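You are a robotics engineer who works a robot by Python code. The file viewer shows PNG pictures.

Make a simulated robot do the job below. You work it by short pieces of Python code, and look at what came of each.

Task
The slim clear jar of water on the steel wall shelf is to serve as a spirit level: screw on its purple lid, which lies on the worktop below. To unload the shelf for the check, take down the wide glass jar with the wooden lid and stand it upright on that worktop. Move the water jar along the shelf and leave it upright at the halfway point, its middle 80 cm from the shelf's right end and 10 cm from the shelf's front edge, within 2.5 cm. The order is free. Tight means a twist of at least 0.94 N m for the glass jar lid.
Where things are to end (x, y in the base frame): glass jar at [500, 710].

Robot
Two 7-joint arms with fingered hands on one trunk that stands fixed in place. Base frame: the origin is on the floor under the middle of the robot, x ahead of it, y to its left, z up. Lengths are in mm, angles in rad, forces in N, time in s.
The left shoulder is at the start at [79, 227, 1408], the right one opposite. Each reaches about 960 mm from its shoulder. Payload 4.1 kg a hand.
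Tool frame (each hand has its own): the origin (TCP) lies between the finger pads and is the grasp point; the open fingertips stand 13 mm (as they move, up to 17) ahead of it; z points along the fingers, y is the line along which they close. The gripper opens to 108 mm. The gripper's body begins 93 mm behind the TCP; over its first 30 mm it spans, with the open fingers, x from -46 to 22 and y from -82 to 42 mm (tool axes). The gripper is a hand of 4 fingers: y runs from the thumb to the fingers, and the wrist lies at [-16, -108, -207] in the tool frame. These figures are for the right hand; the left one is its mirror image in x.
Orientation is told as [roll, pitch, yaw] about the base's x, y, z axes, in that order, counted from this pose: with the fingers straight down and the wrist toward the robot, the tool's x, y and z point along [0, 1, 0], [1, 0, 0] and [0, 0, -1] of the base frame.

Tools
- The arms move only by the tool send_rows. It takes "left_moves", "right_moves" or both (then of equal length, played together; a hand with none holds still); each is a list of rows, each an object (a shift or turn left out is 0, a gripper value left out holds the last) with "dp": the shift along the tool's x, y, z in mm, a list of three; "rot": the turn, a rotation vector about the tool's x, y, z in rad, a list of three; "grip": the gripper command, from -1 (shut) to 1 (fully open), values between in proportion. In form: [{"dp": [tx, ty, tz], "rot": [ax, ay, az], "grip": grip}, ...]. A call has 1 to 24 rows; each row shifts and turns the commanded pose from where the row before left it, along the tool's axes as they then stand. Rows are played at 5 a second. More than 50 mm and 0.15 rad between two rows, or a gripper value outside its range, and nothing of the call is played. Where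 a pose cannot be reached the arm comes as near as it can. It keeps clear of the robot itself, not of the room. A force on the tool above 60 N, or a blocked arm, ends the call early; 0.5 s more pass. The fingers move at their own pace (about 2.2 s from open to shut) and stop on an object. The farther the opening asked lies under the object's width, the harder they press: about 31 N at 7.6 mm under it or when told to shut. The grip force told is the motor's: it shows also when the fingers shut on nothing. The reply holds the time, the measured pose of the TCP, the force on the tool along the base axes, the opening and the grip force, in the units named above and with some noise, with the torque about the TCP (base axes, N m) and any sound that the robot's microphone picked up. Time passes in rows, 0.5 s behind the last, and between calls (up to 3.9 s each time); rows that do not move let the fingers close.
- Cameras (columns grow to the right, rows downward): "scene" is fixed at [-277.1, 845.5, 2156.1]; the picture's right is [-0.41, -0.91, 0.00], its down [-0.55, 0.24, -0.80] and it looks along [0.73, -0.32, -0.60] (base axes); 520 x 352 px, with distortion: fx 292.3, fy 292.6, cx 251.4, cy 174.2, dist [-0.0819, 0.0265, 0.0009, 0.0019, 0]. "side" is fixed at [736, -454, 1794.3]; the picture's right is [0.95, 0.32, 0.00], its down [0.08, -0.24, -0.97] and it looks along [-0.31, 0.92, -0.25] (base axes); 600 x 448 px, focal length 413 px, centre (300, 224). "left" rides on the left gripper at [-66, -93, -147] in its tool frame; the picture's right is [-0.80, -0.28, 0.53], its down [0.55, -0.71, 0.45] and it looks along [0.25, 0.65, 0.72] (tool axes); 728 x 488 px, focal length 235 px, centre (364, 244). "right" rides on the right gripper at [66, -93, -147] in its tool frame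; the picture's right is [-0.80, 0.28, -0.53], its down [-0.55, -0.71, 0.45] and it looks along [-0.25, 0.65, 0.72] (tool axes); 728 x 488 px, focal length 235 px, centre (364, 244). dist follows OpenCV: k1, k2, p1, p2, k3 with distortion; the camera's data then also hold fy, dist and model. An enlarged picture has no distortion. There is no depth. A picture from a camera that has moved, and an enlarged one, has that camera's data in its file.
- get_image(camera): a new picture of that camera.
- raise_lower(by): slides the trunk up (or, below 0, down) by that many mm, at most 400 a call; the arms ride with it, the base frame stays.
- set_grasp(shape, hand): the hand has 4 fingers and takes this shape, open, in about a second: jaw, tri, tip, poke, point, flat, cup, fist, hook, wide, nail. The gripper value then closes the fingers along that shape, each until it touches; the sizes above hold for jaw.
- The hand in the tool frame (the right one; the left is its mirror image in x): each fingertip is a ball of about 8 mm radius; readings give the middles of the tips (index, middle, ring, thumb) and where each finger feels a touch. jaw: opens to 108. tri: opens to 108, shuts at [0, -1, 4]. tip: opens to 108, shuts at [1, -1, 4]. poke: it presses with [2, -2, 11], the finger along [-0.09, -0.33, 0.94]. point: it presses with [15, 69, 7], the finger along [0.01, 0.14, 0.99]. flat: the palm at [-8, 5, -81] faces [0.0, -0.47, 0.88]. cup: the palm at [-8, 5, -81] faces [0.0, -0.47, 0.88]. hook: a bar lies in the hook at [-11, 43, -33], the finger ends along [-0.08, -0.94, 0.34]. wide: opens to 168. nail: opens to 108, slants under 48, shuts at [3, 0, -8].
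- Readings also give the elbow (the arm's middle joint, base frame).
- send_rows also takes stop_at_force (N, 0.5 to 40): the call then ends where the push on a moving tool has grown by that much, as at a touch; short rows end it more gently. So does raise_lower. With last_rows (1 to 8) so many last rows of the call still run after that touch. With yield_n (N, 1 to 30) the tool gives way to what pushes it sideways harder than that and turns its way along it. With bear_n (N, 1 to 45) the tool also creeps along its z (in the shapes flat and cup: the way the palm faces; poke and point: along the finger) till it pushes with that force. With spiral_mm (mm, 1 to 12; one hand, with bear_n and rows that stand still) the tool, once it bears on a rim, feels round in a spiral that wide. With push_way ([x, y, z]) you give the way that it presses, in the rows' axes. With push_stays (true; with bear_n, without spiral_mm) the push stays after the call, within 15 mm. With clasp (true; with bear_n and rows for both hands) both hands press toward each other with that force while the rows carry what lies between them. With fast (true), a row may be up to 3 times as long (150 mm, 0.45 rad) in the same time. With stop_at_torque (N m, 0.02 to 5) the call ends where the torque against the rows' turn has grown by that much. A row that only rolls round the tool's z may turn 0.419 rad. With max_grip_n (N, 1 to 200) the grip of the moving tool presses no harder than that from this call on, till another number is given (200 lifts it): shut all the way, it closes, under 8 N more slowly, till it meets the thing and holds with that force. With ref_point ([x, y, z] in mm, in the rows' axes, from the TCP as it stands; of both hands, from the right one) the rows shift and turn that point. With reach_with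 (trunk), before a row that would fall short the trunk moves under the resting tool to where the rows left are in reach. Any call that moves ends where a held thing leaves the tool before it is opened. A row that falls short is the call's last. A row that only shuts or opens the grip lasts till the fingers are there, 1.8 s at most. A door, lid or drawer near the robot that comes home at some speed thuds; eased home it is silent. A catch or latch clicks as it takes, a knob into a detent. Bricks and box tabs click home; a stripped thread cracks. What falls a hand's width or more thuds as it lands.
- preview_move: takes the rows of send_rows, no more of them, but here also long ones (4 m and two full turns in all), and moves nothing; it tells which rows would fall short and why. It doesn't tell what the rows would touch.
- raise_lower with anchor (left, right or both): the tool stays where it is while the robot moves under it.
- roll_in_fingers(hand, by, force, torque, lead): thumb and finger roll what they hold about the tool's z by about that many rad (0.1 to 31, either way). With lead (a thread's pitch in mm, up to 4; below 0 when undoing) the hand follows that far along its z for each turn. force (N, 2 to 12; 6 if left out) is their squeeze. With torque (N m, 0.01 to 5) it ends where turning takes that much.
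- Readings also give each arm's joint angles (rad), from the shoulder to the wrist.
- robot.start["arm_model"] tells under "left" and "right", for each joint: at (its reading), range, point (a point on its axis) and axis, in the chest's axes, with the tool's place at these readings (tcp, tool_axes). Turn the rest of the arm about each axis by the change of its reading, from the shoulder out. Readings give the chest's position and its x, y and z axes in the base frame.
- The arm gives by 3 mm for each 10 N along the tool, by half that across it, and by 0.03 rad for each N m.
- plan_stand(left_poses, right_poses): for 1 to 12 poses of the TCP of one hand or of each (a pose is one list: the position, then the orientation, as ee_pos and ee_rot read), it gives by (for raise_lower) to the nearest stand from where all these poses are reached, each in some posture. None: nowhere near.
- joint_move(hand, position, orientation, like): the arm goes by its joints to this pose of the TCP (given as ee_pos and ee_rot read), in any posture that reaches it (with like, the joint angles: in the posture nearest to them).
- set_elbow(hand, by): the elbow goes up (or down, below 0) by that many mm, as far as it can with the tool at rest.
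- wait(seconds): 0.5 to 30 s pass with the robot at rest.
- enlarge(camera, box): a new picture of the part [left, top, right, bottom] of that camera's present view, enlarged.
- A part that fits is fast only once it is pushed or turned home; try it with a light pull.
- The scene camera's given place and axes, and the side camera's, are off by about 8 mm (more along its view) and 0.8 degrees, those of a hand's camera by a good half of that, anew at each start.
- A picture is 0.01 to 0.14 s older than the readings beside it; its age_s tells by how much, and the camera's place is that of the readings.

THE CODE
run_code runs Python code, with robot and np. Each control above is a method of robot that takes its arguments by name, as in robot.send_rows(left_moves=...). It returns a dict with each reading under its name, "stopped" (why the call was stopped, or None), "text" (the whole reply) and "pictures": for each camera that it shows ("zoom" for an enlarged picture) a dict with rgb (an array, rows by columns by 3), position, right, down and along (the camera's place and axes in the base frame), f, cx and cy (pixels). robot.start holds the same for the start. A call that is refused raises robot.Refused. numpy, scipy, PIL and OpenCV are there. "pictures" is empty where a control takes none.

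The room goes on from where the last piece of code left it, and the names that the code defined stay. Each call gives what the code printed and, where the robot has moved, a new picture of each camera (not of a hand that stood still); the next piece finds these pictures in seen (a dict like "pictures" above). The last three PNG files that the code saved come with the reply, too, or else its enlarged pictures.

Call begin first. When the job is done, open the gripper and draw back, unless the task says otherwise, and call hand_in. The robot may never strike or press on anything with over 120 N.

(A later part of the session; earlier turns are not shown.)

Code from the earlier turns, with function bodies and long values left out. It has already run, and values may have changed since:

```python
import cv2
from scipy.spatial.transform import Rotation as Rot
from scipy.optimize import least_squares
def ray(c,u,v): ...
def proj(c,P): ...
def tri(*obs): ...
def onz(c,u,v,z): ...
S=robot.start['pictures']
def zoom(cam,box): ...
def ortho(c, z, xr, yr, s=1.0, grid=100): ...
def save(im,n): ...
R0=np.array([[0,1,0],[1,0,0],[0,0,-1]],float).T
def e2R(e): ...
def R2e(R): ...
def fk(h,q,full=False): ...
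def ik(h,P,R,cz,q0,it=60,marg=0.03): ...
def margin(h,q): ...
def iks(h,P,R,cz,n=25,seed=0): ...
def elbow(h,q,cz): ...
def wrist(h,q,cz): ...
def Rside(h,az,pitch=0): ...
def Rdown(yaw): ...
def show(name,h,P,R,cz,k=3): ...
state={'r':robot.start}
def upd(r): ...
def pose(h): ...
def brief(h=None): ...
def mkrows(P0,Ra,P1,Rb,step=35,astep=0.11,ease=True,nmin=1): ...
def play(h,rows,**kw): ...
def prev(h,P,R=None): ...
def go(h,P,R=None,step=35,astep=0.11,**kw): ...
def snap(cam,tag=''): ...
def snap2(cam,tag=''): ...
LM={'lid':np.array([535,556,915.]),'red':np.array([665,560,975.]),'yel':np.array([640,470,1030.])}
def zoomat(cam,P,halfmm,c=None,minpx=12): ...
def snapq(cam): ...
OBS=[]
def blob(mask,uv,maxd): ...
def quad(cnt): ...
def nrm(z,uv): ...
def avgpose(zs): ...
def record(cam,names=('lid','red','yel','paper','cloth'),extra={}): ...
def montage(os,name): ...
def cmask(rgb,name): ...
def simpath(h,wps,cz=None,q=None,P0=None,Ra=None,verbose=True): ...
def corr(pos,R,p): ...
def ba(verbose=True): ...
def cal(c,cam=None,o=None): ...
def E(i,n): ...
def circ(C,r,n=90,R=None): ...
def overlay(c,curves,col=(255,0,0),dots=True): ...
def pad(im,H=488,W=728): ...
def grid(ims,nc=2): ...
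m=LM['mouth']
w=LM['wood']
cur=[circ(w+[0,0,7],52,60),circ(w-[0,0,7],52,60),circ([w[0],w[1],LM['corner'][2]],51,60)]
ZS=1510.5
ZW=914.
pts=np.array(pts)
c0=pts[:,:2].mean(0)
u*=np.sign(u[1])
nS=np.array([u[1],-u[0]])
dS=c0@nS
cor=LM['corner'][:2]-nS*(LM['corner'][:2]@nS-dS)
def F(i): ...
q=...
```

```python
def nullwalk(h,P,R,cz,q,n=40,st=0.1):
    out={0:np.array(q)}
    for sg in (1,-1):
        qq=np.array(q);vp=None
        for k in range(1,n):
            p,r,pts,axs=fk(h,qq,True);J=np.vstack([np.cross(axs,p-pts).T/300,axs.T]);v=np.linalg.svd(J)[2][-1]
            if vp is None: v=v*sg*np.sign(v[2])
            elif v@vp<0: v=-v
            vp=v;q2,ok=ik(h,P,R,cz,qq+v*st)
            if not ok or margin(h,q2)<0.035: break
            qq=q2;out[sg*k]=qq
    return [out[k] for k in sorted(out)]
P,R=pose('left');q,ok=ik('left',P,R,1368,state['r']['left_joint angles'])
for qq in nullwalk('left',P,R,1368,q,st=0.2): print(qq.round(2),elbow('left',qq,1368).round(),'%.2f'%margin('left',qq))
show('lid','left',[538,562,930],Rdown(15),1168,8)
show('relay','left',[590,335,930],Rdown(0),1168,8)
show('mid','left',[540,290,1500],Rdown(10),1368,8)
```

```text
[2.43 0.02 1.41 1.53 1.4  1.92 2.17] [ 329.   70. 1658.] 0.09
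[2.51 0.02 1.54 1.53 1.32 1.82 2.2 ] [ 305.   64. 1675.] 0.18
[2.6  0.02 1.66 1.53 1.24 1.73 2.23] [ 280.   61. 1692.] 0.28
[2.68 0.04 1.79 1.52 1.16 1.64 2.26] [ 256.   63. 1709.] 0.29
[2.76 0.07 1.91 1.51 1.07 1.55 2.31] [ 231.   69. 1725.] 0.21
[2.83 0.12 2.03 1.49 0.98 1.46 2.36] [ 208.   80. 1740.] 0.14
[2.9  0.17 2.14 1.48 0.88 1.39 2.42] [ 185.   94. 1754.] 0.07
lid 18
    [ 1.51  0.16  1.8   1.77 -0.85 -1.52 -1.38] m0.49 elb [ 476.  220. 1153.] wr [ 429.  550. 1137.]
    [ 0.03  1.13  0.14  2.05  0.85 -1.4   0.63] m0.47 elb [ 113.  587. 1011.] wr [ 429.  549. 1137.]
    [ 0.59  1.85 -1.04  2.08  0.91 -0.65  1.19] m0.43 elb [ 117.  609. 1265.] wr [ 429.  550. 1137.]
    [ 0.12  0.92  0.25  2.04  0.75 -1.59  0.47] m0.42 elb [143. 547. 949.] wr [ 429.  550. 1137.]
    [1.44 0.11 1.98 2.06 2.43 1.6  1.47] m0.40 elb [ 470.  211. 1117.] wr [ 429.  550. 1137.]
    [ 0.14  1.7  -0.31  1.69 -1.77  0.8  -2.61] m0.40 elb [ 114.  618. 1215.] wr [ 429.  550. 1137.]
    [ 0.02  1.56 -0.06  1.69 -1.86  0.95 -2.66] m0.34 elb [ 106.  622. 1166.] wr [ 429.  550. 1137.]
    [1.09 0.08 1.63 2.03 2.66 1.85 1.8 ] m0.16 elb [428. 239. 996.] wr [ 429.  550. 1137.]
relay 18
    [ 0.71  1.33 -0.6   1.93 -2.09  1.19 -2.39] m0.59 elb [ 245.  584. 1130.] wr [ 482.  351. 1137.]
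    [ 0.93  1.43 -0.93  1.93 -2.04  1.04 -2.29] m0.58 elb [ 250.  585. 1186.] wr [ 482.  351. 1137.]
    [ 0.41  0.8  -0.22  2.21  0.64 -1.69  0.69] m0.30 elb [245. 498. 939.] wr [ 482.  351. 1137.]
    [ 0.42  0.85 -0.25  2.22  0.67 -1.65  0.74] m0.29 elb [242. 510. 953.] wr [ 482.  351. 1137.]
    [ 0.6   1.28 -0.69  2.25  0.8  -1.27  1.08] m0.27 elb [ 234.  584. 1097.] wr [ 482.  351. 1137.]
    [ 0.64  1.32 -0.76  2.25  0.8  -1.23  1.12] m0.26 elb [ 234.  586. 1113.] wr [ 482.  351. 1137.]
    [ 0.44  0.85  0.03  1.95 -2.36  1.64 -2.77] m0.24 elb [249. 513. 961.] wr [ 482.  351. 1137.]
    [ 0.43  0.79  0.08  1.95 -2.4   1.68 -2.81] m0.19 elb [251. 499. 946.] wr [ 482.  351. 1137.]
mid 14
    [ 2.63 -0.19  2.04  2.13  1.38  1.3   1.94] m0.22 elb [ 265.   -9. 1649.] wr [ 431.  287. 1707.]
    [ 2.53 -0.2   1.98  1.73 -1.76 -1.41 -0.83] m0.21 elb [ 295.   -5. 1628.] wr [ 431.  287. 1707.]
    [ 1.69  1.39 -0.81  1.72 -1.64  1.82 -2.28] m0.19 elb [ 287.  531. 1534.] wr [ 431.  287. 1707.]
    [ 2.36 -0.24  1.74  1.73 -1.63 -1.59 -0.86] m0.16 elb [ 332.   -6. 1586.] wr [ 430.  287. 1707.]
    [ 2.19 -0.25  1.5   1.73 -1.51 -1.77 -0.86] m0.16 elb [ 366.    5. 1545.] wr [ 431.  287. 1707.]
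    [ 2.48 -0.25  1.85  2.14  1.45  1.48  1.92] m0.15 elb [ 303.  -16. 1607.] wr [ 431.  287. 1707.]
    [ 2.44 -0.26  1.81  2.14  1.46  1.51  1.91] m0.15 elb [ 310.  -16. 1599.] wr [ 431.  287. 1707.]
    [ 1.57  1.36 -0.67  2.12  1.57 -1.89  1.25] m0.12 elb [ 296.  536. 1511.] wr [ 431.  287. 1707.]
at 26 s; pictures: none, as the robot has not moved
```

```python
nW=nS.copy();dW=min(LM['p1'][:2]@nS,LM['p2'][:2]@nS)-30;print('worktop edge',dW)
def spheres(h,q,cz):
    P,R,pts,axs=fk(h,q,True);o=np.array([5,1.5,cz]);pts=pts+o;P=P+o;sg=1 if h=='right' else -1
    L=[]
    for t in (0.4,0.7): L.append((pts[1]+(pts[3]-pts[1])*t,65,'up'))
    L.append((pts[3],80,'elb'))
    for t in (0.3,0.55,0.8): L.append((pts[3]+(pts[5]-pts[3])*t,55,'fore'))
    L.append((pts[5],70,'wr'))
    for p,r in (([-14,-60,-145],48),([-12,-15,-100],45),([-12,40,-60],42),([-10,60,-15],35),([-5,-55,-50],28),([-5,-60,-5],18),([66,-93,-147],28)):
        L.append((P+R@(np.array(p)*[sg,1,1]),r,'hand'))
    return L
def dbox(p,lo,hi): 
    d=np.maximum(np.maximum(lo-p,p-hi),0);return np.linalg.norm(d)
CYL={'water':([691,492],34,1510,1686),'wide':([406,852],50,1510,1690),'plates':([880,380],115,1510,1545),'spice':([150,1060],110,1510,1600),
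 'jug':([485,718],58,914,1070),'jugh':([575,695],15,914,1060),'carton':([660,477],42,914,1050),'red':([685,568],33,914,975),'ram':([353,530],45,914,965),'sbowl':([445,372],50,914,957),
 'whisk':([80,660],60,914,975),'bowl':([165,985],110,914,1010),'pin':([640,110],50,914,975),'pin2':([730,30],60,914,975),'pinh':([575,170],25,914,955),'egg':([850,315],80,914,970)}
def clear(h,q,cz,skip=(),selfc=True):
    best=(1e9,)
    for p,r,nm in spheres(h,q,cz):
        s=np.array([p[:2]@nS,(p[:2]-cor)@u,p[2]]);c=[]
        c.append((dbox(s,np.array([dS,0,1465]),np.array([dS+300,1600,ZS]))-r,'shelf'))
        c.append((dbox(s,np.array([dW,-700,0]),np.array([dS+300,1900,ZW]))-r,'top'))
        c.append((dS+295-s[0]-r,'wall'))
        for k,(xy,rr,z0,z1) in CYL.items():
            if k in skip: continue
            c.append((np.hypot(max(0,np.linalg.norm(p[:2]-xy)-rr),max(0,z0-p[2],p[2]-z1))-r,k))
        if selfc and nm!='up':
            c.append((dbox(p,np.array([-150,-140,cz-330]),np.array([130,140,cz+100]))-r,'body'))
            c.append((np.linalg.norm(p-[40,0,cz+230])-110-r,'head'))
        m=min(c)
        if m[0]<best[0]: best=(round(m[0]),nm,m[1])
    return best
def jpath(h,qa,qb,cz,n=12,v=True):
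    w=[]
    for t in np.linspace(0,1,n+1):
        q=qa+(qb-qa)*t;c=clear(h,q,cz);w.append(c)
        if v: print('%.2f'%t,(fk(h,q)[0]+[5,1.5,cz]).round(),'elb',elbow(h,q,cz).round(),'wr',wrist(h,q,cz).round(),c)
    return min(w)
qa=np.array(state['r']['left_joint angles'])
res=[]
for P in ([540,290,1450],[500,200,1400],[450,300,1350],[550,150,1500],[400,400,1300]):
  for R,nm in ((Rdown(0),'d0'),(Rdown(-25),'d-25'),(Rside('left',10,30),'s10/30'),(Rside('left',0,0),'s0')):
    for q in iks('left',P,R,1368,n=10):
        if q[5]<0 and q[6]>0 and margin('left',q)>0.15: res.append((jpath('left',qa,q,1368,v=False),P,nm,q.round(2)))
res.sort(key=lambda x:-x[0][0])
for x in res[:12]: print(x)
```

```text
worktop edge 414.9477890402272
at 26 s; pictures: none, as the robot has not moved
```

```python
res=[]
seeds=[[1.57,1.36,-0.67,2.12,1.57,-1.7,1.25],[1.12,0.24,0.33,1.67,-0.94,-1.35,1.83],[0.9,0.9,0,2,0.3,-1.3,1.3],[1.5,0.5,1.2,1.7,-0.8,-0.8,1.0]]
for P in ([560,290,1450],[600,200,1400],[480,350,1300],[600,150,1550],[400,450,1250],[650,100,1350],[620,150,1700]):
  for R,nm in ((Rdown(0),'d0'),(Rdown(-25),'d-25'),(Rside('left',10,30),'s10/30'),(Rside('left',0,0),'s0'),(Rside('left',-20,0),'s-20')):
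    for sd in seeds:
        q,ok=ik('left',P,R,1368,sd)
        if ok and q[5]<0 and q[6]>0 and margin('left',q)>0.1: res.append((jpath('left',qa,q,1368,v=False),P,nm,q.round(2)))
res.sort(key=lambda x:-x[0][0]);print(len(res), clear('left',qa,1368))
for x in res[:16]: print(x)
```

```text
26 (42, 'elb', 'head')
((42, 'elb', 'head'), [560, 290, 1450], 'd0', array([ 1.46,  1.42, -0.71,  2.16,  1.53, -1.67,  1.09]))
((42, 'elb', 'head'), [560, 290, 1450], 'd-25', array([ 1.36,  1.45, -0.6 ,  2.08,  1.71, -1.5 ,  0.61]))
((42, 'elb', 'head'), [560, 290, 1450], 'd-25', array([ 1.17,  1.22, -0.25,  2.07,  1.59, -1.78,  0.63]))
((42, 'elb', 'head'), [560, 290, 1450], 's0', array([ 0.75, -0.21, -0.02,  2.37, -1.  , -1.48,  1.58]))
((42, 'elb', 'head'), [600, 200, 1400], 'd0', array([ 1.48,  1.18, -0.85,  2.16,  1.35, -1.68,  1.26]))
((42, 'elb', 'head'), [600, 200, 1400], 'd-25', array([ 1.39,  1.22, -0.74,  2.1 ,  1.5 , -1.48,  0.78]))
((42, 'elb', 'head'), [600, 200, 1400], 'd-25', array([ 1.23,  1.03, -0.45,  2.09,  1.39, -1.73,  0.75]))
((42, 'elb', 'head'), [600, 200, 1400], 's10/30', array([ 0.96, -0.3 , -0.06,  1.94, -1.3 , -1.9 ,  1.54]))
((42, 'elb', 'head'), [600, 200, 1400], 's0', array([ 0.69,  0.15, -0.51,  2.18, -1.01, -1.8 ,  2.17]))
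((42, 'elb', 'head'), [600, 200, 1400], 's-20', array([ 0.58,  0.14, -0.36,  2.38, -0.66, -1.57,  2.01]))
((42, 'elb', 'head'), [600, 200, 1400], 's-20', array([ 0.59,  0.2 , -0.4 ,  2.38, -0.64, -1.61,  2.08]))
((42, 'elb', 'head'), [600, 150, 1550], 'd0', array([ 1.81,  1.  , -0.82,  1.83,  1.49, -1.89,  1.19]))
((42, 'elb', 'head'), [600, 150, 1550], 'd-25', array([ 1.74,  1.03, -0.72,  1.79,  1.61, -1.72,  0.76]))
((42, 'elb', 'head'), [600, 150, 1550], 'd-25', array([ 1.63,  0.9 , -0.5 ,  1.78,  1.49, -1.9 ,  0.76]))
((42, 'elb', 'head'), [600, 150, 1550], 's0', array([ 1.09, -0.28, -0.14,  1.99, -1.21, -1.63,  1.75]))
((42, 'elb', 'head'), [600, 150, 1550], 's-20', array([ 1.09, -0.29, -0.03,  2.21, -0.83, -1.65,  1.53]))
at 26 s; pictures: none, as the robot has not moved
```

```python
qb=res[4][3];print(jpath('left',qa,qb,1368))
qb=res[0][3];print(jpath('left',qa,qb,1368))
```

```text
0.00 [ 527.  294. 1703.] elb [ 203.   80. 1741.] wr [ 416.  290. 1909.] (42, 'elb', 'head')
0.08 [ 503.  469. 1712.] elb [ 240.  118. 1741.] wr [ 384.  388. 1896.] (83, 'elb', 'head')
0.17 [ 411.  619. 1730.] elb [ 274.  157. 1733.] wr [ 333.  460. 1883.] (122, 'elb', 'head')
0.25 [ 270.  709. 1769.] elb [ 304.  195. 1720.] wr [ 274.  500. 1875.] (128, 'hand', 'wide')
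0.33 [ 117.  715. 1834.] elb [ 330.  233. 1702.] wr [ 218.  508. 1875.] (196, 'elb', 'head')
0.42 [  -2.  633. 1917.] elb [ 351.  269. 1680.] wr [ 177.  486. 1882.] (230, 'elb', 'head')
0.50 [ -45.  483. 1996.] elb [ 368.  305. 1654.] wr [ 160.  440. 1891.] (227, 'elb', 'shelf')
0.58 [   6.  305. 2042.] elb [ 381.  339. 1626.] wr [ 172.  381. 1895.] (185, 'elb', 'shelf')
0.67 [ 140.  145. 2025.] elb [ 388.  373. 1595.] wr [ 214.  319. 1886.] (145, 'elb', 'shelf')
0.75 [ 316.   46. 1932.] elb [ 390.  407. 1563.] wr [ 279.  264. 1856.] (112, 'elb', 'shelf')
0.83 [ 479.   28. 1774.] elb [ 385.  439. 1531.] wr [ 356.  226. 1798.] (85, 'elb', 'shelf')
0.92 [ 582.   88. 1581.] elb [ 374.  471. 1499.] wr [ 432.  209. 1714.] (69, 'elb', 'shelf')
1.00 [ 599.  201. 1399.] elb [ 356.  502. 1469.] wr [ 491.  217. 1606.] (60, 'elb', 'shelf')
(42, 'elb', 'head')
0.00 [ 527.  294. 1703.] elb [ 203.   80. 1741.] wr [ 416.  290. 1909.] (42, 'elb', 'head')
0.08 [ 506.  475. 1707.] elb [ 241.  125. 1742.] wr [ 385.  399. 1892.] (81, 'hand', 'water')
0.17 [ 416.  633. 1715.] elb [ 275.  172. 1735.] wr [ 333.  481. 1872.] (111, 'hand', 'wide')
0.25 [ 270.  735. 1740.] elb [ 304.  219. 1722.] wr [ 270.  532. 1858.] (93, 'hand', 'wide')
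0.33 [ 106.  752. 1794.] elb [ 327.  264. 1702.] wr [ 207.  549. 1852.] (213, 'elb', 'head')
0.42 [ -26.  681. 1873.] elb [ 343.  308. 1679.] wr [ 157.  535. 1857.] (250, 'elb', 'head')
0.50 [ -82.  539. 1958.] elb [ 354.  350. 1652.] wr [ 130.  497. 1868.] (207, 'elb', 'shelf')
0.58 [ -38.  367. 2019.] elb [ 358.  391. 1623.] wr [ 134.  443. 1879.] (166, 'elb', 'shelf')
0.67 [  96.  215. 2022.] elb [ 356.  428. 1594.] wr [ 169.  386. 1880.] (130, 'elb', 'shelf')
0.75 [ 277.  124. 1950.] elb [ 346.  464. 1565.] wr [ 231.  337. 1863.] (102, 'elb', 'shelf')
0.83 [ 446.  115. 1808.] elb [ 331.  497. 1537.] wr [ 309.  304. 1821.] (84, 'elb', 'shelf')
0.92 [ 550.  180. 1626.] elb [ 308.  527. 1512.] wr [ 388.  293. 1752.] (76, 'elb', 'shelf')
1.00 [ 561.  292. 1452.] elb [ 280.  553. 1490.] wr [ 452.  307. 1658.] (61, 'hand', 'shelf')
(42, 'elb', 'head')
at 26 s; pictures: none, as the robot has not moved
```

```python
def jgo(h,q):
    r=state['r'];ch=np.array(r['chest position']);A=np.array(r['chest axes']).T
    p,R=fk(h,q);P=ch+A@p
    r=upd(robot.joint_move(hand=h,position=P.tolist(),orientation=R2e(A@R).tolist(),like=[float(x) for x in q]))
    qq=np.array(r[h+'_joint angles']);d=np.abs(qq-q).max()
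    print('jgo',r[h+'_ee_pos'],qq,'dq %.2f'%d,'elb',r[h+'_elbow'],'t',r['time'],r['stopped']);return d<0.35 and not r['stopped']
qb=res[4][3]
for t in (0.12,0.25,0.37,0.5):
    if not jgo('left',qa+(qb-qa)*t): break
```

```text
jgo [470.0, 541.3, 1716.0] [2.71  0.251 1.71  1.585 0.988 1.063 2.234] dq 0.03 elb [242.4, 137.3, 1741.5] t 28.1 None
jgo [269.1, 708.3, 1769.2] [2.595 0.372 1.381 1.66  0.93  0.602 2.155] dq 0.14 elb [274.5, 188.7, 1738.6] t 30.1 None
jgo [57.1, 685.7, 1870.7] [2.344 0.513 0.956 1.752 1.148 0.304 1.908] dq 0.04 elb [337.1, 251.8, 1695.5] t 32.1 None
jgo [-43.5, 481.3, 1997.0] [ 2.176  0.639  0.583  1.833  1.1   -0.115  1.857] dq 0.06 elb [364.9, 301.5, 1658.7] t 34.0 None
at 34 s; pictures: scene, left, side
```

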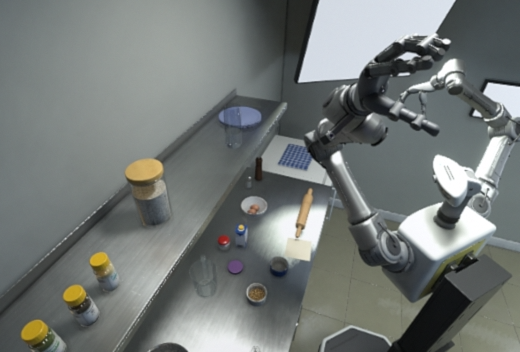

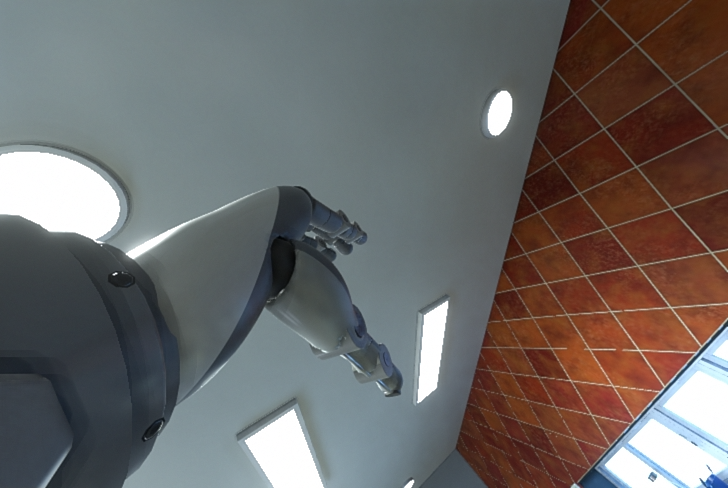

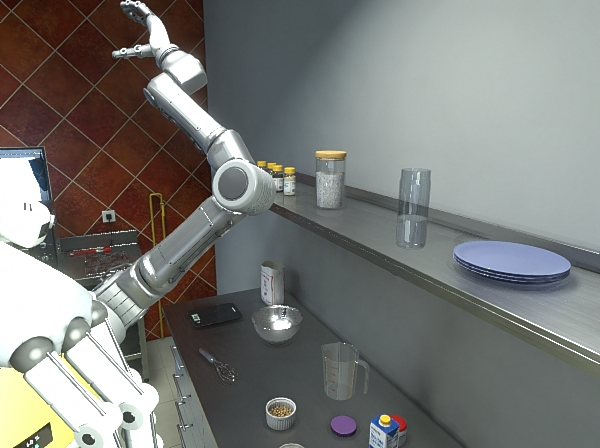

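```python
for t in (0.62,0.75,0.87,1.0):
    if not jgo('left',qa+(qb-qa)*t): break
brief()
```

```text
jgo [59.3, 226.9, 2043.6] [ 2.009  0.771  0.237  1.908  1.187 -0.487  1.693] dq 0.02 elb [385.6, 351.2, 1616.0] t 35.9 None
jgo [318.9, 44.3, 1931.5] [ 1.822  0.913 -0.133  2.     1.251 -0.894  1.534] dq 0.01 elb [390.8, 406.9, 1564.6] t 37.9 None
jgo [535.7, 43.4, 1689.0] [ 1.934  1.285 -0.923  2.094  1.412 -0.929  1.484] dq 0.45 elb [302.1, 492.6, 1583.9] t 40.4 None
left pos [535.7, 43.4, 1689.0] rot [-0.644, -0.559, -0.202] F [0.3, 0.0, 0.7] T [0.01, 0.0, 0.01] w 107.4 gf 0.1 q [1.934, 1.285, -0.923, 2.094, 1.412, -0.929, 1.484] elb [302.1, 492.6, 1583.9]
right pos [521.1, -298.2, 1599.4] rot [0.003, 0.001, 0.179] F [-0.1, -0.4, 0.2] T [0.02, -0.01, -0.02] w 107.9 gf 0.1 q [2.196, 1.499, -1.241, 1.868, 1.901, -1.618, 0.763] elb [215.0, -528.1, 1603.6]
  t 40.4 chest [4.6, -1.5, 1368.2] stopped None
at 40 s; pictures: scene, left, side
```

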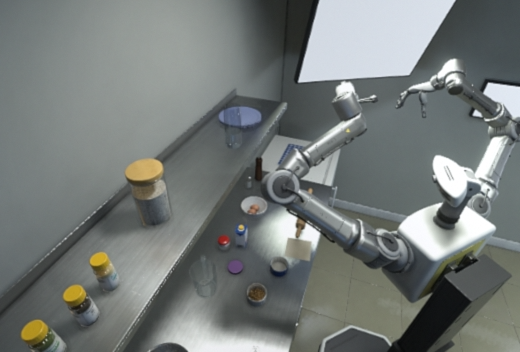

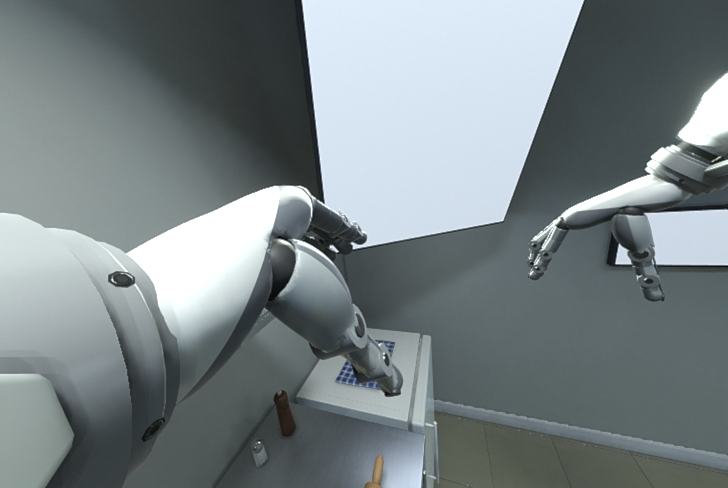

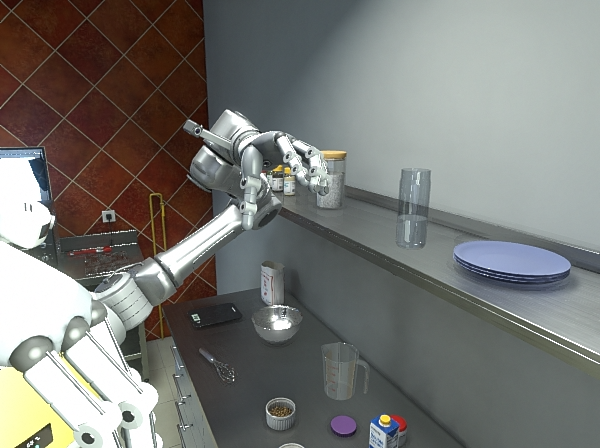

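```python
def cl(h,skip=()):
    r=state['r'];return clear(h,np.array(r[h+'_joint angles']),r['chest position'][2],skip)
def pgo(h,P,R=None,skip=(),**kw):
    t=prev(h,P,R)
    if 'every row is in reach' not in t: raise RuntimeError('not in reach')
    r=go(h,P,R,**kw);print('   q',r[h+'_joint angles'],'elb',r[h+'_elbow'],'clear',cl(h,skip));return r
def prev(h,P,R=None):
    P0,Ra=pose(h);R=Ra if R is None else R
    rows=mkrows(P0,Ra,P,R,step=max(35,np.linalg.norm(np.array(P)-P0)/20),astep=max(0.11,Rot.from_matrix(Ra.T@R).magnitude()/20),ease=False)
    t=robot.preview_move(**{h+'_moves':rows})['text']
    if 'every row is in reach' not in t: print('preview:',t)
    return t
simpath('left',[([570,220,1420],Rdown(0))])
pgo('left',[560,120,1560],Rot.from_euler('xyz',[-0.3,-0.28,-0.1]).as_matrix()@R0)
pgo('left',[570,220,1420],Rdown(0))
print(cl('right'))
r=upd(robot.raise_lower(by=-200));brief();print(cl('left'),cl('right'))
```

```text
[ 570.  220. 1420.] bad 0 / 12 minmarg 0.29 [ 1.82  1.39 -1.24  2.23  1.51 -1.44  1.29] elb [ 288.  523. 1550.] wr [ 462.  236. 1627.]
go left at [ 561.   119.6 1558.8] err [-1.   0.4  1.2] ang 0.005 F [0.3, 0.3, -0.1]
   q [1.939, 1.339, -1.066, 2.18, 1.503, -1.255, 1.408] elb [288.3, 504.4, 1574.7] clear (118, 'elb', 'shelf')
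go left at [ 566.4  222.  1420.3] err [ 3.6 -2.  -0.3] ang 0.007 F [1.5, 0.3, 0.5]
   q [1.848, 1.4, -1.251, 2.246, 1.513, -1.442, 1.295] elb [283.2, 525.5, 1555.3] clear (101, 'elb', 'shelf')
(335, 'hand', 'head')
left pos [566.8, 220.6, 1219.5] rot [0.002, -0.005, 0.004] F [1.2, -0.4, -0.6] T [0.04, 0.0, 0.0] w 107.4 gf 0.0 q [1.855, 1.4, -1.257, 2.244, 1.515, -1.44, 1.293] elb [277.7, 525.2, 1356.8]
right pos [519.8, -297.1, 1399.4] rot [0.003, 0.001, 0.179] F [-0.2, 0.7, 0.2] T [0.02, 0.01, 0.03] w 107.9 gf 0.0 q [2.197, 1.499, -1.244, 1.868, 1.901, -1.616, 0.763] elb [216.4, -527.3, 1404.3]
  t 48.0 chest [4.2, 0.9, 1168.2] stopped None
(128, 'elb', 'shelf') (335, 'hand', 'head')
at 48 s; pictures: scene, right, left, side
```

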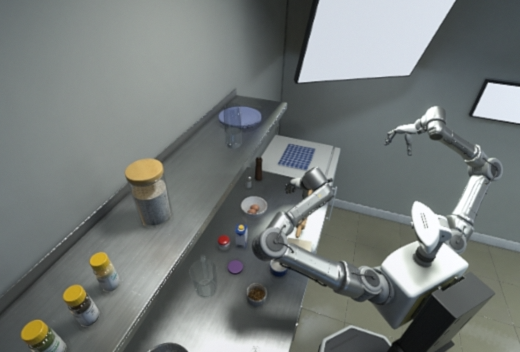

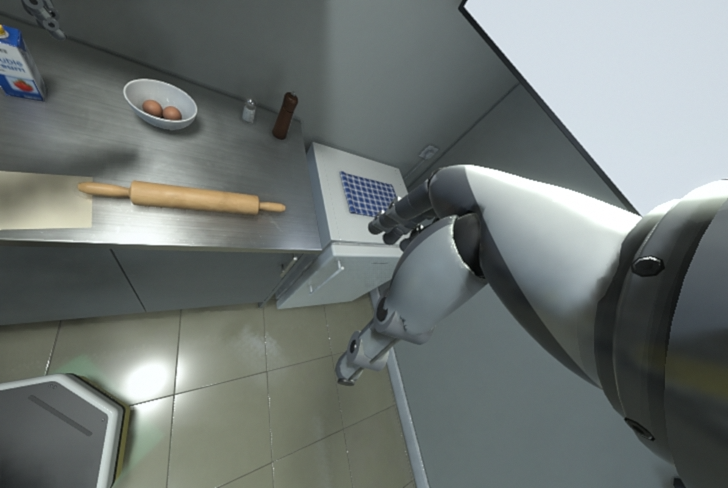

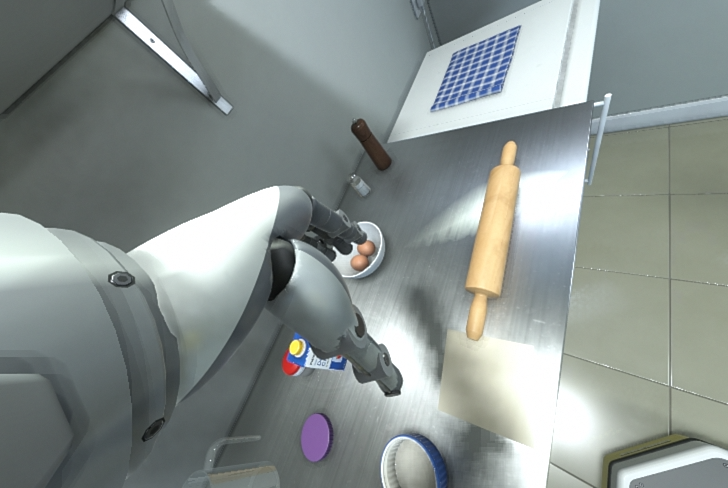

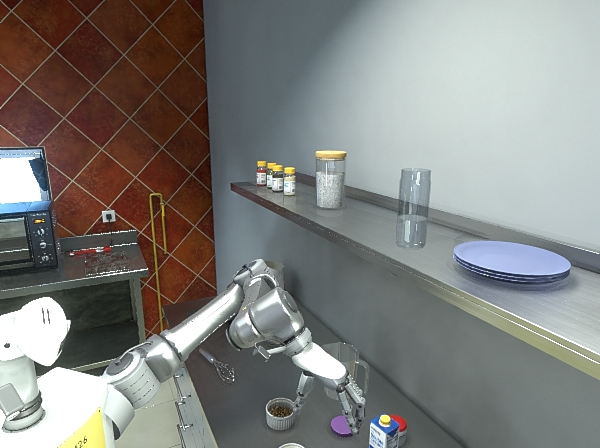

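```python
os_=[record('left')]
pgo('left',[520,400,1130],Rdown(35))
os_.append(record('left'))
r=upd(robot.set_grasp(shape='tri',hand='left'));print(r['text'])
for g in (0.6,0.3,0.1):
    r=upd(robot.send_rows(left_moves=[{'grip':g},{},{}]));print(g,r['left_gripper_width'],r['left_fingertips'])
r=upd(robot.send_rows(left_moves=[{'grip':0.8},{}]));print(r['left_gripper_width'],r['left_fingertips'])
montage(os_,'m.png')
```

```text
obs 13 left ['lid', 'yel', 'p0', 'p1', 'p2', 'p3', 'cloth']
go left at [ 520.4  398.9 1130.7] err [-0.4  1.1 -0.7] ang 0.007 F [0.6, -0.1, -0.2]
   q [1.628, 1.737, -1.346, 2.41, 1.311, -1.539, 1.644] elb [173.3, 588.1, 1313.2] clear (81, 'hand', 'carton')
obs 14 left ['yel']
time: 51.9
left_ee_pos: [520.4, 398.6, 1130.8]
left_ee_rot: [0.004, 0.006, 0.609]
left_wrist_force: [-0.1, -0.4, -0.4]
left_ft_torque: [-0.01, 0.0, 0.03]
left_gripper_width: 105.4
left_grip_force: 0.0
left_shape: tri
left_fingertips: [[-10.4, 61.1, 3.6], [9.6, 62.0, 4.2], [27.9, -7.9, -57.0], [7.2, -60.9, 2.9]]
left_joint angles: [1.63, 1.737, -1.344, 2.41, 1.311, -1.539, 1.646]
left_elbow: [175.8, 587.2, 1314.0]
right_ee_pos: [519.7, -295.6, 1399.2]
right_ee_rot: [0.003, 0.001, 0.179]
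right_wrist_force: [0.4, 0.2, -0.2]
right_ft_torque: [-0.03, -0.01, 0.0]
right_gripper_width: 107.9
right_grip_force: 0.0
right_shape: jaw
right_fingertips: [[8.8, 62.0, 4.4], [-10.7, 62.2, 3.9], [-27.6, 61.6, 0.9], [-6.8, -60.8, 1.9]]
right_joint angles: [2.196, 1.499, -1.244, 1.868, 1.901, -1.616, 0.761]
right_elbow: [216.4, -527.3, 1404.3]
trunk travel left (down, up): [-675.0, 265.0]
chest position: [4.0, 1.3, 1168.1]
chest axes: [[1.0, 0.0, -0.0029], [0.0, 1.0, -0.0003], [0.0029, 0.0003, 1.0]]
0.6 86.2 [[-8.2, 50.9, 5.3], [10.1, 50.6, 3.8], [26.4, -7.7, -59.1], [5.8, -51.2, 2.7]]
0.3 69.9 [[-8.8, 43.7, 5.0], [9.0, 42.8, 4.6], [27.1, -8.1, -59.0], [5.6, -42.7, 2.8]]
0.1 59.4 [[-8.5, 37.4, 4.8], [8.7, 37.0, 4.6], [27.2, -7.5, -59.9], [4.4, -37.8, 2.9]]
98.9 [[-9.4, 55.8, 5.6], [9.2, 55.8, 3.4], [27.0, -8.6, -60.2], [6.5, -55.6, 2.7]]
at 57 s; pictures: scene, left, side, m.png
```

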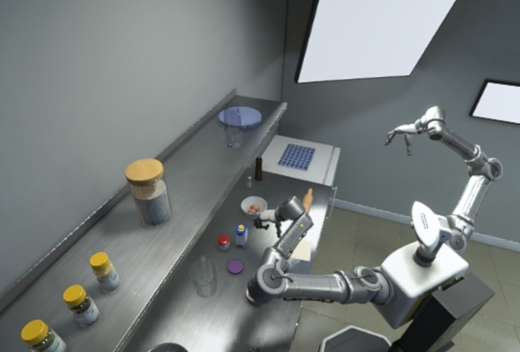

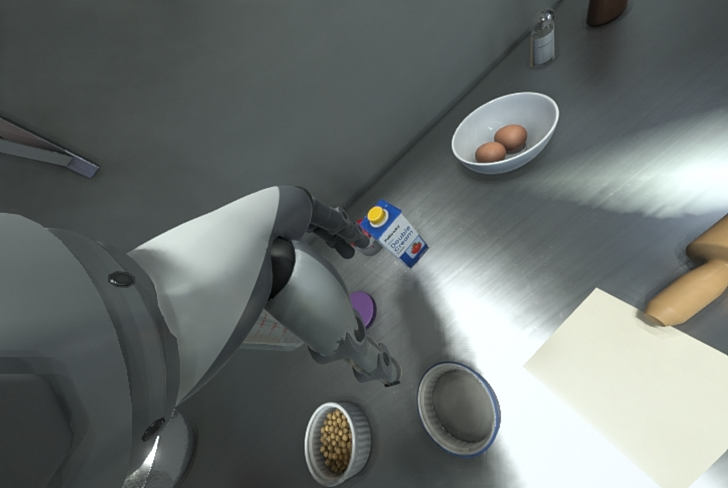

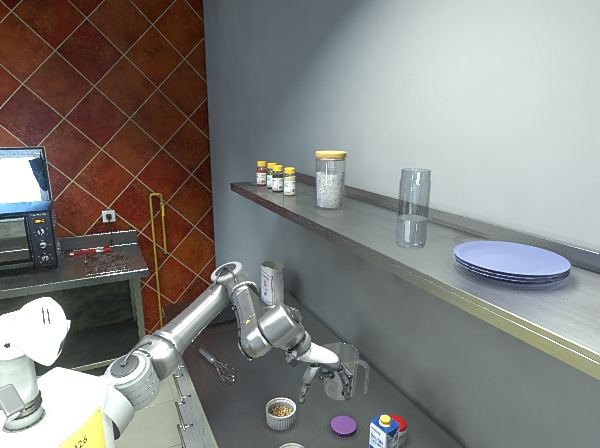

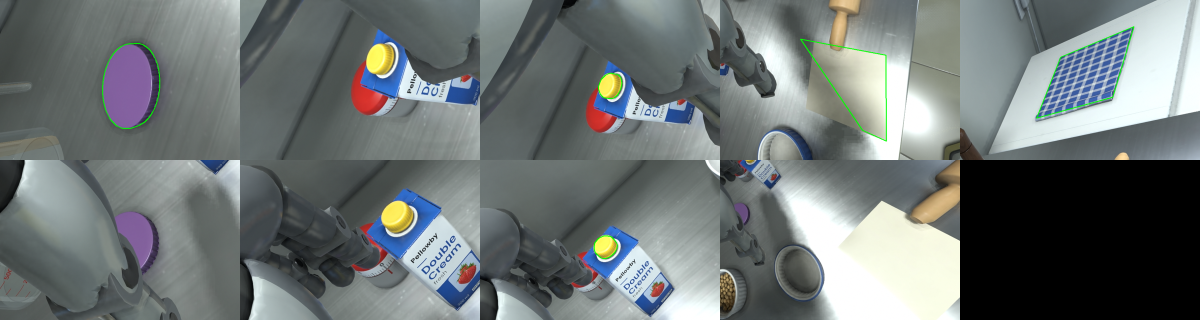

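```python
for k in ('p0','p1','p2','p3'): del OBS[13]['pts'][k]
def addman(o,d,c=None):
    for k,uv in d.items(): o['pts'][k]=nrm(c or o['full'],uv)
addman(OBS[14],{'p0':(597,288),'p3':(523.5,366)})
pgo('left',[538,550,1130],Rdown(15))
o1=record('left')
pgo('left',[538,562,1010],Rdown(15))
o2=record('left',names=('lid','yel'))
montage([o1,o2],'m.png')
```

```text
go left at [ 539.5  550.2 1128.9] err [-1.5 -0.2  1.1] ang 0.002 F [0.5, -0.8, 0.2]
   q [1.491, 1.957, -1.368, 2.08, 1.449, -1.07, 0.824] elb [92.6, 599.6, 1305.9] clear (70, 'wr', 'shelf')
obs 15 left ['lid', 'red', 'yel']
go left at [ 537.8  564.9 1010.4] err [ 0.2 -2.9 -0.4] ang 0.001 F [-0.3, 0.9, 0.7]
   q [1.262, 1.943, -1.517, 2.122, 1.159, -0.764, 1.005] elb [96.0, 600.2, 1297.3] clear (48, 'hand', 'red')
obs 16 left ['lid', 'yel']
at 61 s; pictures: scene, left, side, m.png
```

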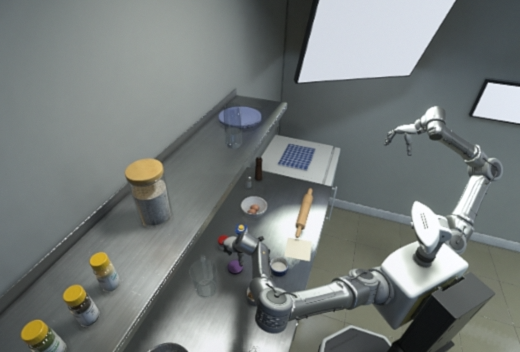

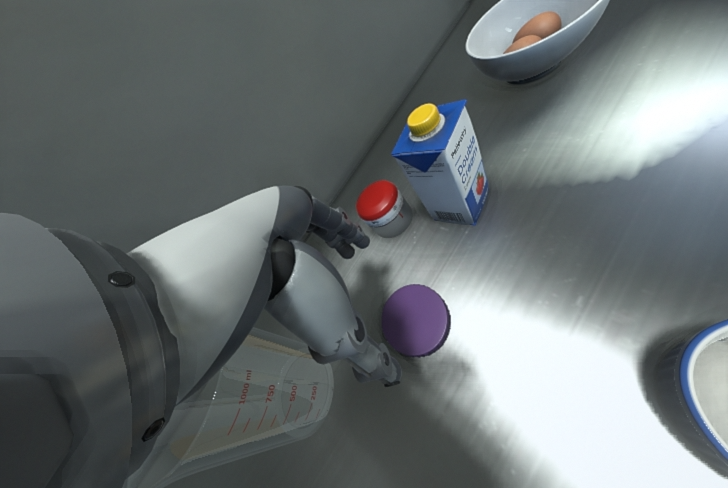

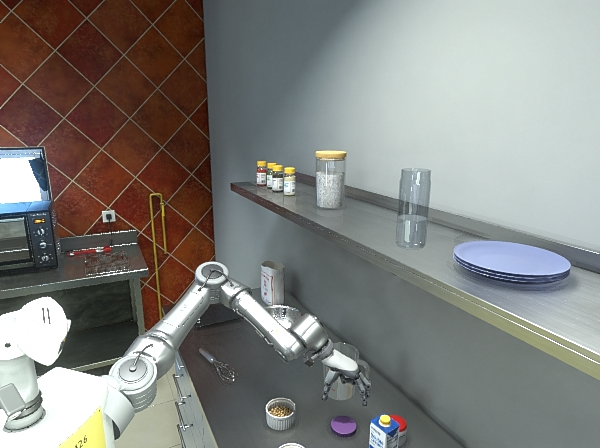

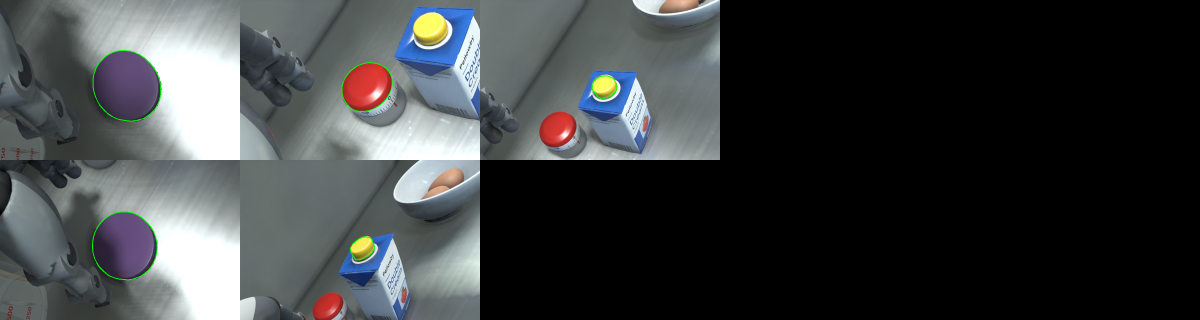

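```python
ba()
def zavg(cam,P,half,n=3):
    c=snapq(cam);zs=[zoomat(cam,P,half,c) for _ in range(n)];pos,R=avgpose(zs+[c])
    return cal(zs[0],cam,dict(pos=pos,R=R))
def sil(z,P,nm='lid'):
    d=(np.array(P)-z['position'])@z['along'];cnt=blob(cmask(z['rgb'],nm),proj(z,P)[0],60*z['f']/d)
    return None if cnt is None else cv2.convexHull(cnt)[:,0].astype(float)+0.5
AN=np.linspace(0,2*np.pi,36,endpoint=False);DIRS=np.stack([np.cos(AN),np.sin(AN)],1)
def fitcyl(views,x0,fix=None):
    def f(x):
        P=np.vstack([circ(x[:3]+[0,0,x[4]/2],x[3]),circ(x[:3]-[0,0,x[4]/2],x[3])]);r=[]
        for z,h in views:
            d=(x[:3]-z['position'])@z['along'];r+=list(((proj(z,P)@DIRS.T).max(0)-(h@DIRS.T).max(0)-0.5)*d/z['f'])
        if fix:
            for k,v in fix.items(): r.append((x[k]-v)*20)
        return np.array(r)
    s=least_squares(f,np.array(x0,float),loss='soft_l1',f_scale=0.5);return s.x,np.sqrt(np.mean(s.fun**2))
zl=zavg('left',LM['lid'],55);zs_=zavg('side',LM['lid'],55);zc=zavg('scene',LM['lid'],55)
V=[(z,sil(z,LM['lid'])) for z in (zl,zs_,zc)]
x,e=fitcyl(V,[*LM['lid'],35,13]);print(x,e)
cur=[circ(x[:3]+[0,0,x[4]/2],x[3]),circ(x[:3]-[0,0,x[4]/2],x[3])]
save(grid([overlay(z,cur) for z in (zl,zs_)]),'a.png')
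```

```text
left [-3.2 -4.7 -4.   3.  -8.1  3.3] sd [1.7 1.5 2.1 1.4 1.1 1.7]
right [-2.5  5.9  0.5 -1.   0.4  2.7] sd [2.1 2.4 2.2 2.2 1.9 1.9]
side [ 1.2 -1.8  0.7  4.3  3.7 -6.5] sd [4.3 4.1 2.6 3.  3.5 1.8]
scene [ 2.3  7.5  7.6 -8.1  1.6 -4.3] sd [3.6 3.1 3.1 1.5 2.4 2.6]
cloth [1347.7 -284.2  852.1] [4.7 3.2 5. ]
corner [ 991.9   70.5 1507.1] [2.6 1.6 3. ]
lid [538.2 563.5 916.9] [1.  0.9 3. ]
mouth [ 691.3  491.5 1685.1] [1.6 1.4 2.8]
p0 [606.5 229.8 909.5] [0.9 0.9 3.1]
p1 [528.7 126.8 911.1] [1.  0.9 3.2]
p2 [426.1 204.2 911.9] [0.9 0.9 3.2]
p3 [503.5 306.9 909.9] [0.9 0.9 3.1]
red [685.  569.  961.4] [1.9 1.2 4.2]
rice [ 406.4  853.2 1620. ] [1.4 1.7 3.1]
wat [ 691.9  492.  1578. ] [1.5 1.3 2.8]
wood [ 406.4  854.1 1681. ] [1.6 1.8 3.1]
yel [ 663.9  478.2 1039.6] [1.  1.  2.9]
rms 0.48237762390373246 []
nuis [0.247 0.144 0.192 0.353 0.617 0.485]
[538.909 564.129 916.619  36.872  15.004] 0.9592775985167828
at 61 s; pictures: a.png
```

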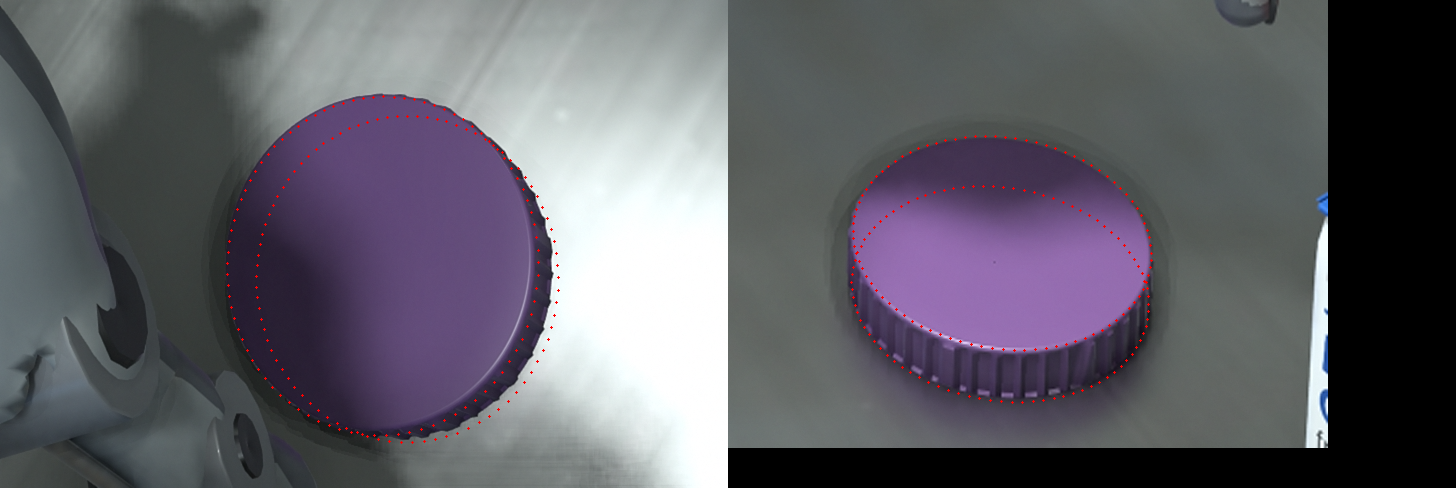

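```python
def settle(h,n=1):
    return upd(robot.wait(seconds=0.5))
def avgp(h,n=4):
    Ps=[];Rs=[];Fs=[];Ts=[];tips=[]
    for i in range(n):
        r=upd(robot.wait(seconds=0.5));P,R=pose(h);Ps.append(P);Rs.append(R);Fs.append(r[h+'_wrist_force']);Ts.append(r[h+'_ft_torque']);tips.append(r[h+'_fingertips'])
    U,_,Vt=np.linalg.svd(np.mean(Rs,0));return np.mean(Ps,0),U@Vt,np.mean(Fs,0),np.mean(Ts,0),np.mean(tips,0)
def fine(h,P,R,n=3,**kw):
    P0,Ra,*_=avgp(h,n);r=play(h,mkrows(P0,Ra,P,R,step=15,astep=0.06),**kw);P1,Rb,Fm,Tm,_=avgp(h,n)
    print('fine',h,P1.round(1),'err',(np.array(P)-P1).round(1),'rot err',(Rot.from_matrix(R@Rb.T).as_rotvec()).round(3),'F',Fm.round(1),'T',Tm.round(2));return P1,Rb
def line(h,d,n,**kw):
    P,R=pose(h);return play(h,[{'dp':(R.T@np.array(d,float)/n).tolist()} for _ in range(n)],**kw)
go('left',[539.7,561.3,950],Rdown(15),step=20)
fine('left',[539.7,561.3,942],Rdown(15))
z=zavg('left',LM['lid'],60,1);z2=zavg('side',LM['lid'],90,1)
save(grid([z['rgb'],z2['rgb']]),'a.png')
```

```text
go left at [540.8 560.7 949. ] err [-1.1  0.6  1. ] ang 0.002 F [-0.4, -1.0, 0.0]
fine left [539.2 561.1 941.5] err [0.5 0.2 0.5] rot err [-0.001 -0.    -0.   ] F [ 0.2 -0.1 -0.3] T [ 0.01 -0.    0.01]
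at 66 s; pictures: scene, left, side, a.png
```

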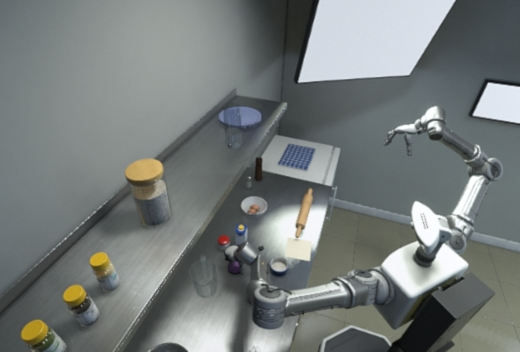

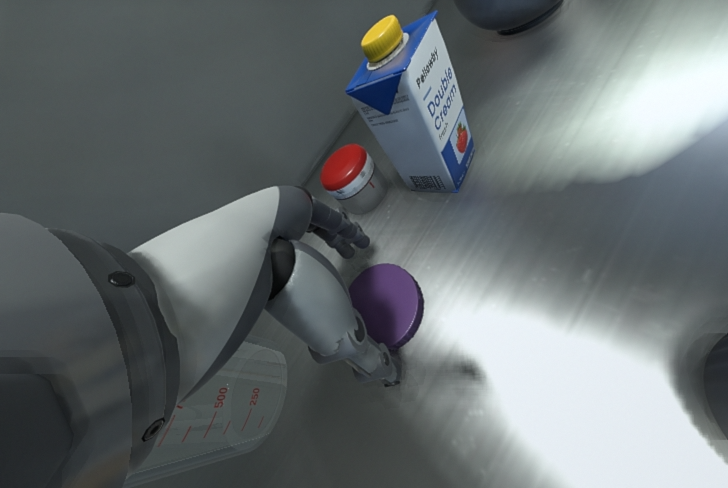

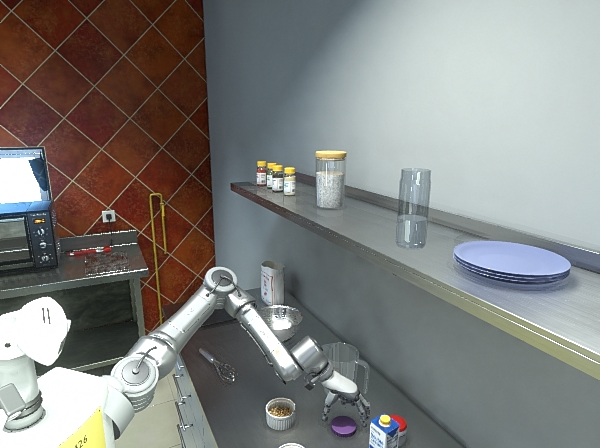

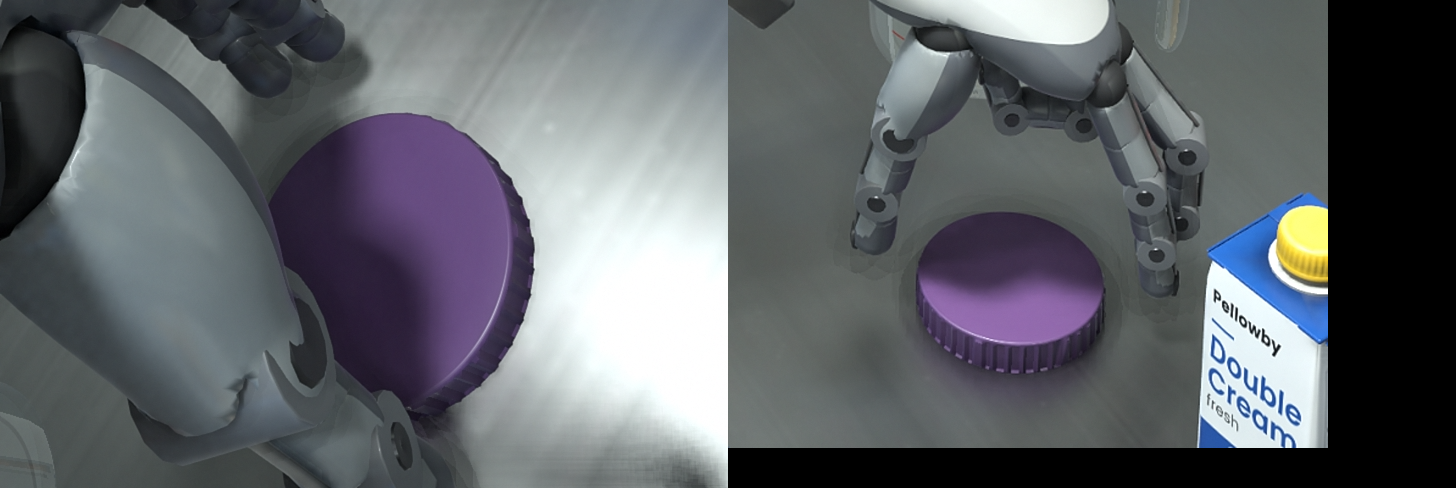

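```python
r=line('left',[0,0,-27],18,stop_at_force=2.5);print(r['text'])
print(avgp('left'))
```

```text
STOPPED stopped in row 17 (left hand): the force on the tool changed by as much as was asked; the commanded pose now lies on the row's line, as far along as the tool got
time: 70.0
left_ee_pos: [539.8, 562.6, 923.2]
left_ee_rot: [0.002, -0.003, 0.262]
left_wrist_force: [0.8, 0.9, 2.1]
left_ft_torque: [0.01, -0.07, 0.0]
left_gripper_width: 98.8
left_grip_force: 0.1
left_shape: tri
left_fingertips: [[-9.4, 55.8, 5.6], [9.2, 55.8, 3.4], [27.0, -8.6, -60.2], [6.5, -55.6, 2.7]]
left_touch: [-, [12.8, 58.0, 12.6], -, -]
left_joint angles: [1.086, 1.855, -1.597, 2.086, 0.826, -0.604, 1.267]
left_elbow: [121.5, 607.0, 1275.6]
right_ee_pos: [521.4, -296.3, 1399.7]
right_ee_rot: [0.001, 0.001, 0.179]
right_wrist_force: [0.1, 0.3, 0.6]
right_ft_torque: [0.02, 0.0, 0.01]
right_gripper_width: 107.9
right_grip_force: 0.0
right_shape: jaw
right_fingertips: [[8.8, 62.0, 4.4], [-10.7, 62.2, 3.9], [-27.6, 61.6, 0.9], [-6.8, -60.8, 1.9]]
right_joint angles: [2.196, 1.497, -1.244, 1.868, 1.901, -1.614, 0.761]
right_elbow: [216.4, -527.3, 1404.3]
left joints allow a turn about the tool's z of: [0.349, -2.094]
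trunk travel left (down, up): [-675.0, 265.0]
chest position: [2.8, -0.3, 1168.2]
chest axes: [[1.0, 0.0, -0.0026], [0.0, 1.0, -0.0006], [0.0026, 0.0006, 1.0]]
stopped in row 17 (left hand): the force on the tool changed by as much as was asked; the commanded pose now lies on the row's line, as far along as the tool got
(array([539.8  , 562.6  , 923.225]), array([[-0.26 ,  0.966,  0.001],
       [ 0.966,  0.26 ,  0.003],
       [ 0.002,  0.001, -1.   ]]), array([-0.2  , -0.15 ,  1.425]), array([ 0.035, -0.07 ,  0.01 ]), array([[ -9.4 ,  55.8 ,   5.6 ],
       [  9.4 ,  55.45,   3.95],
       [ 27.  ,  -8.6 , -60.2 ],
       [  6.5 , -55.6 ,   2.7 ]]))
at 72 s; pictures: scene, left, side
```

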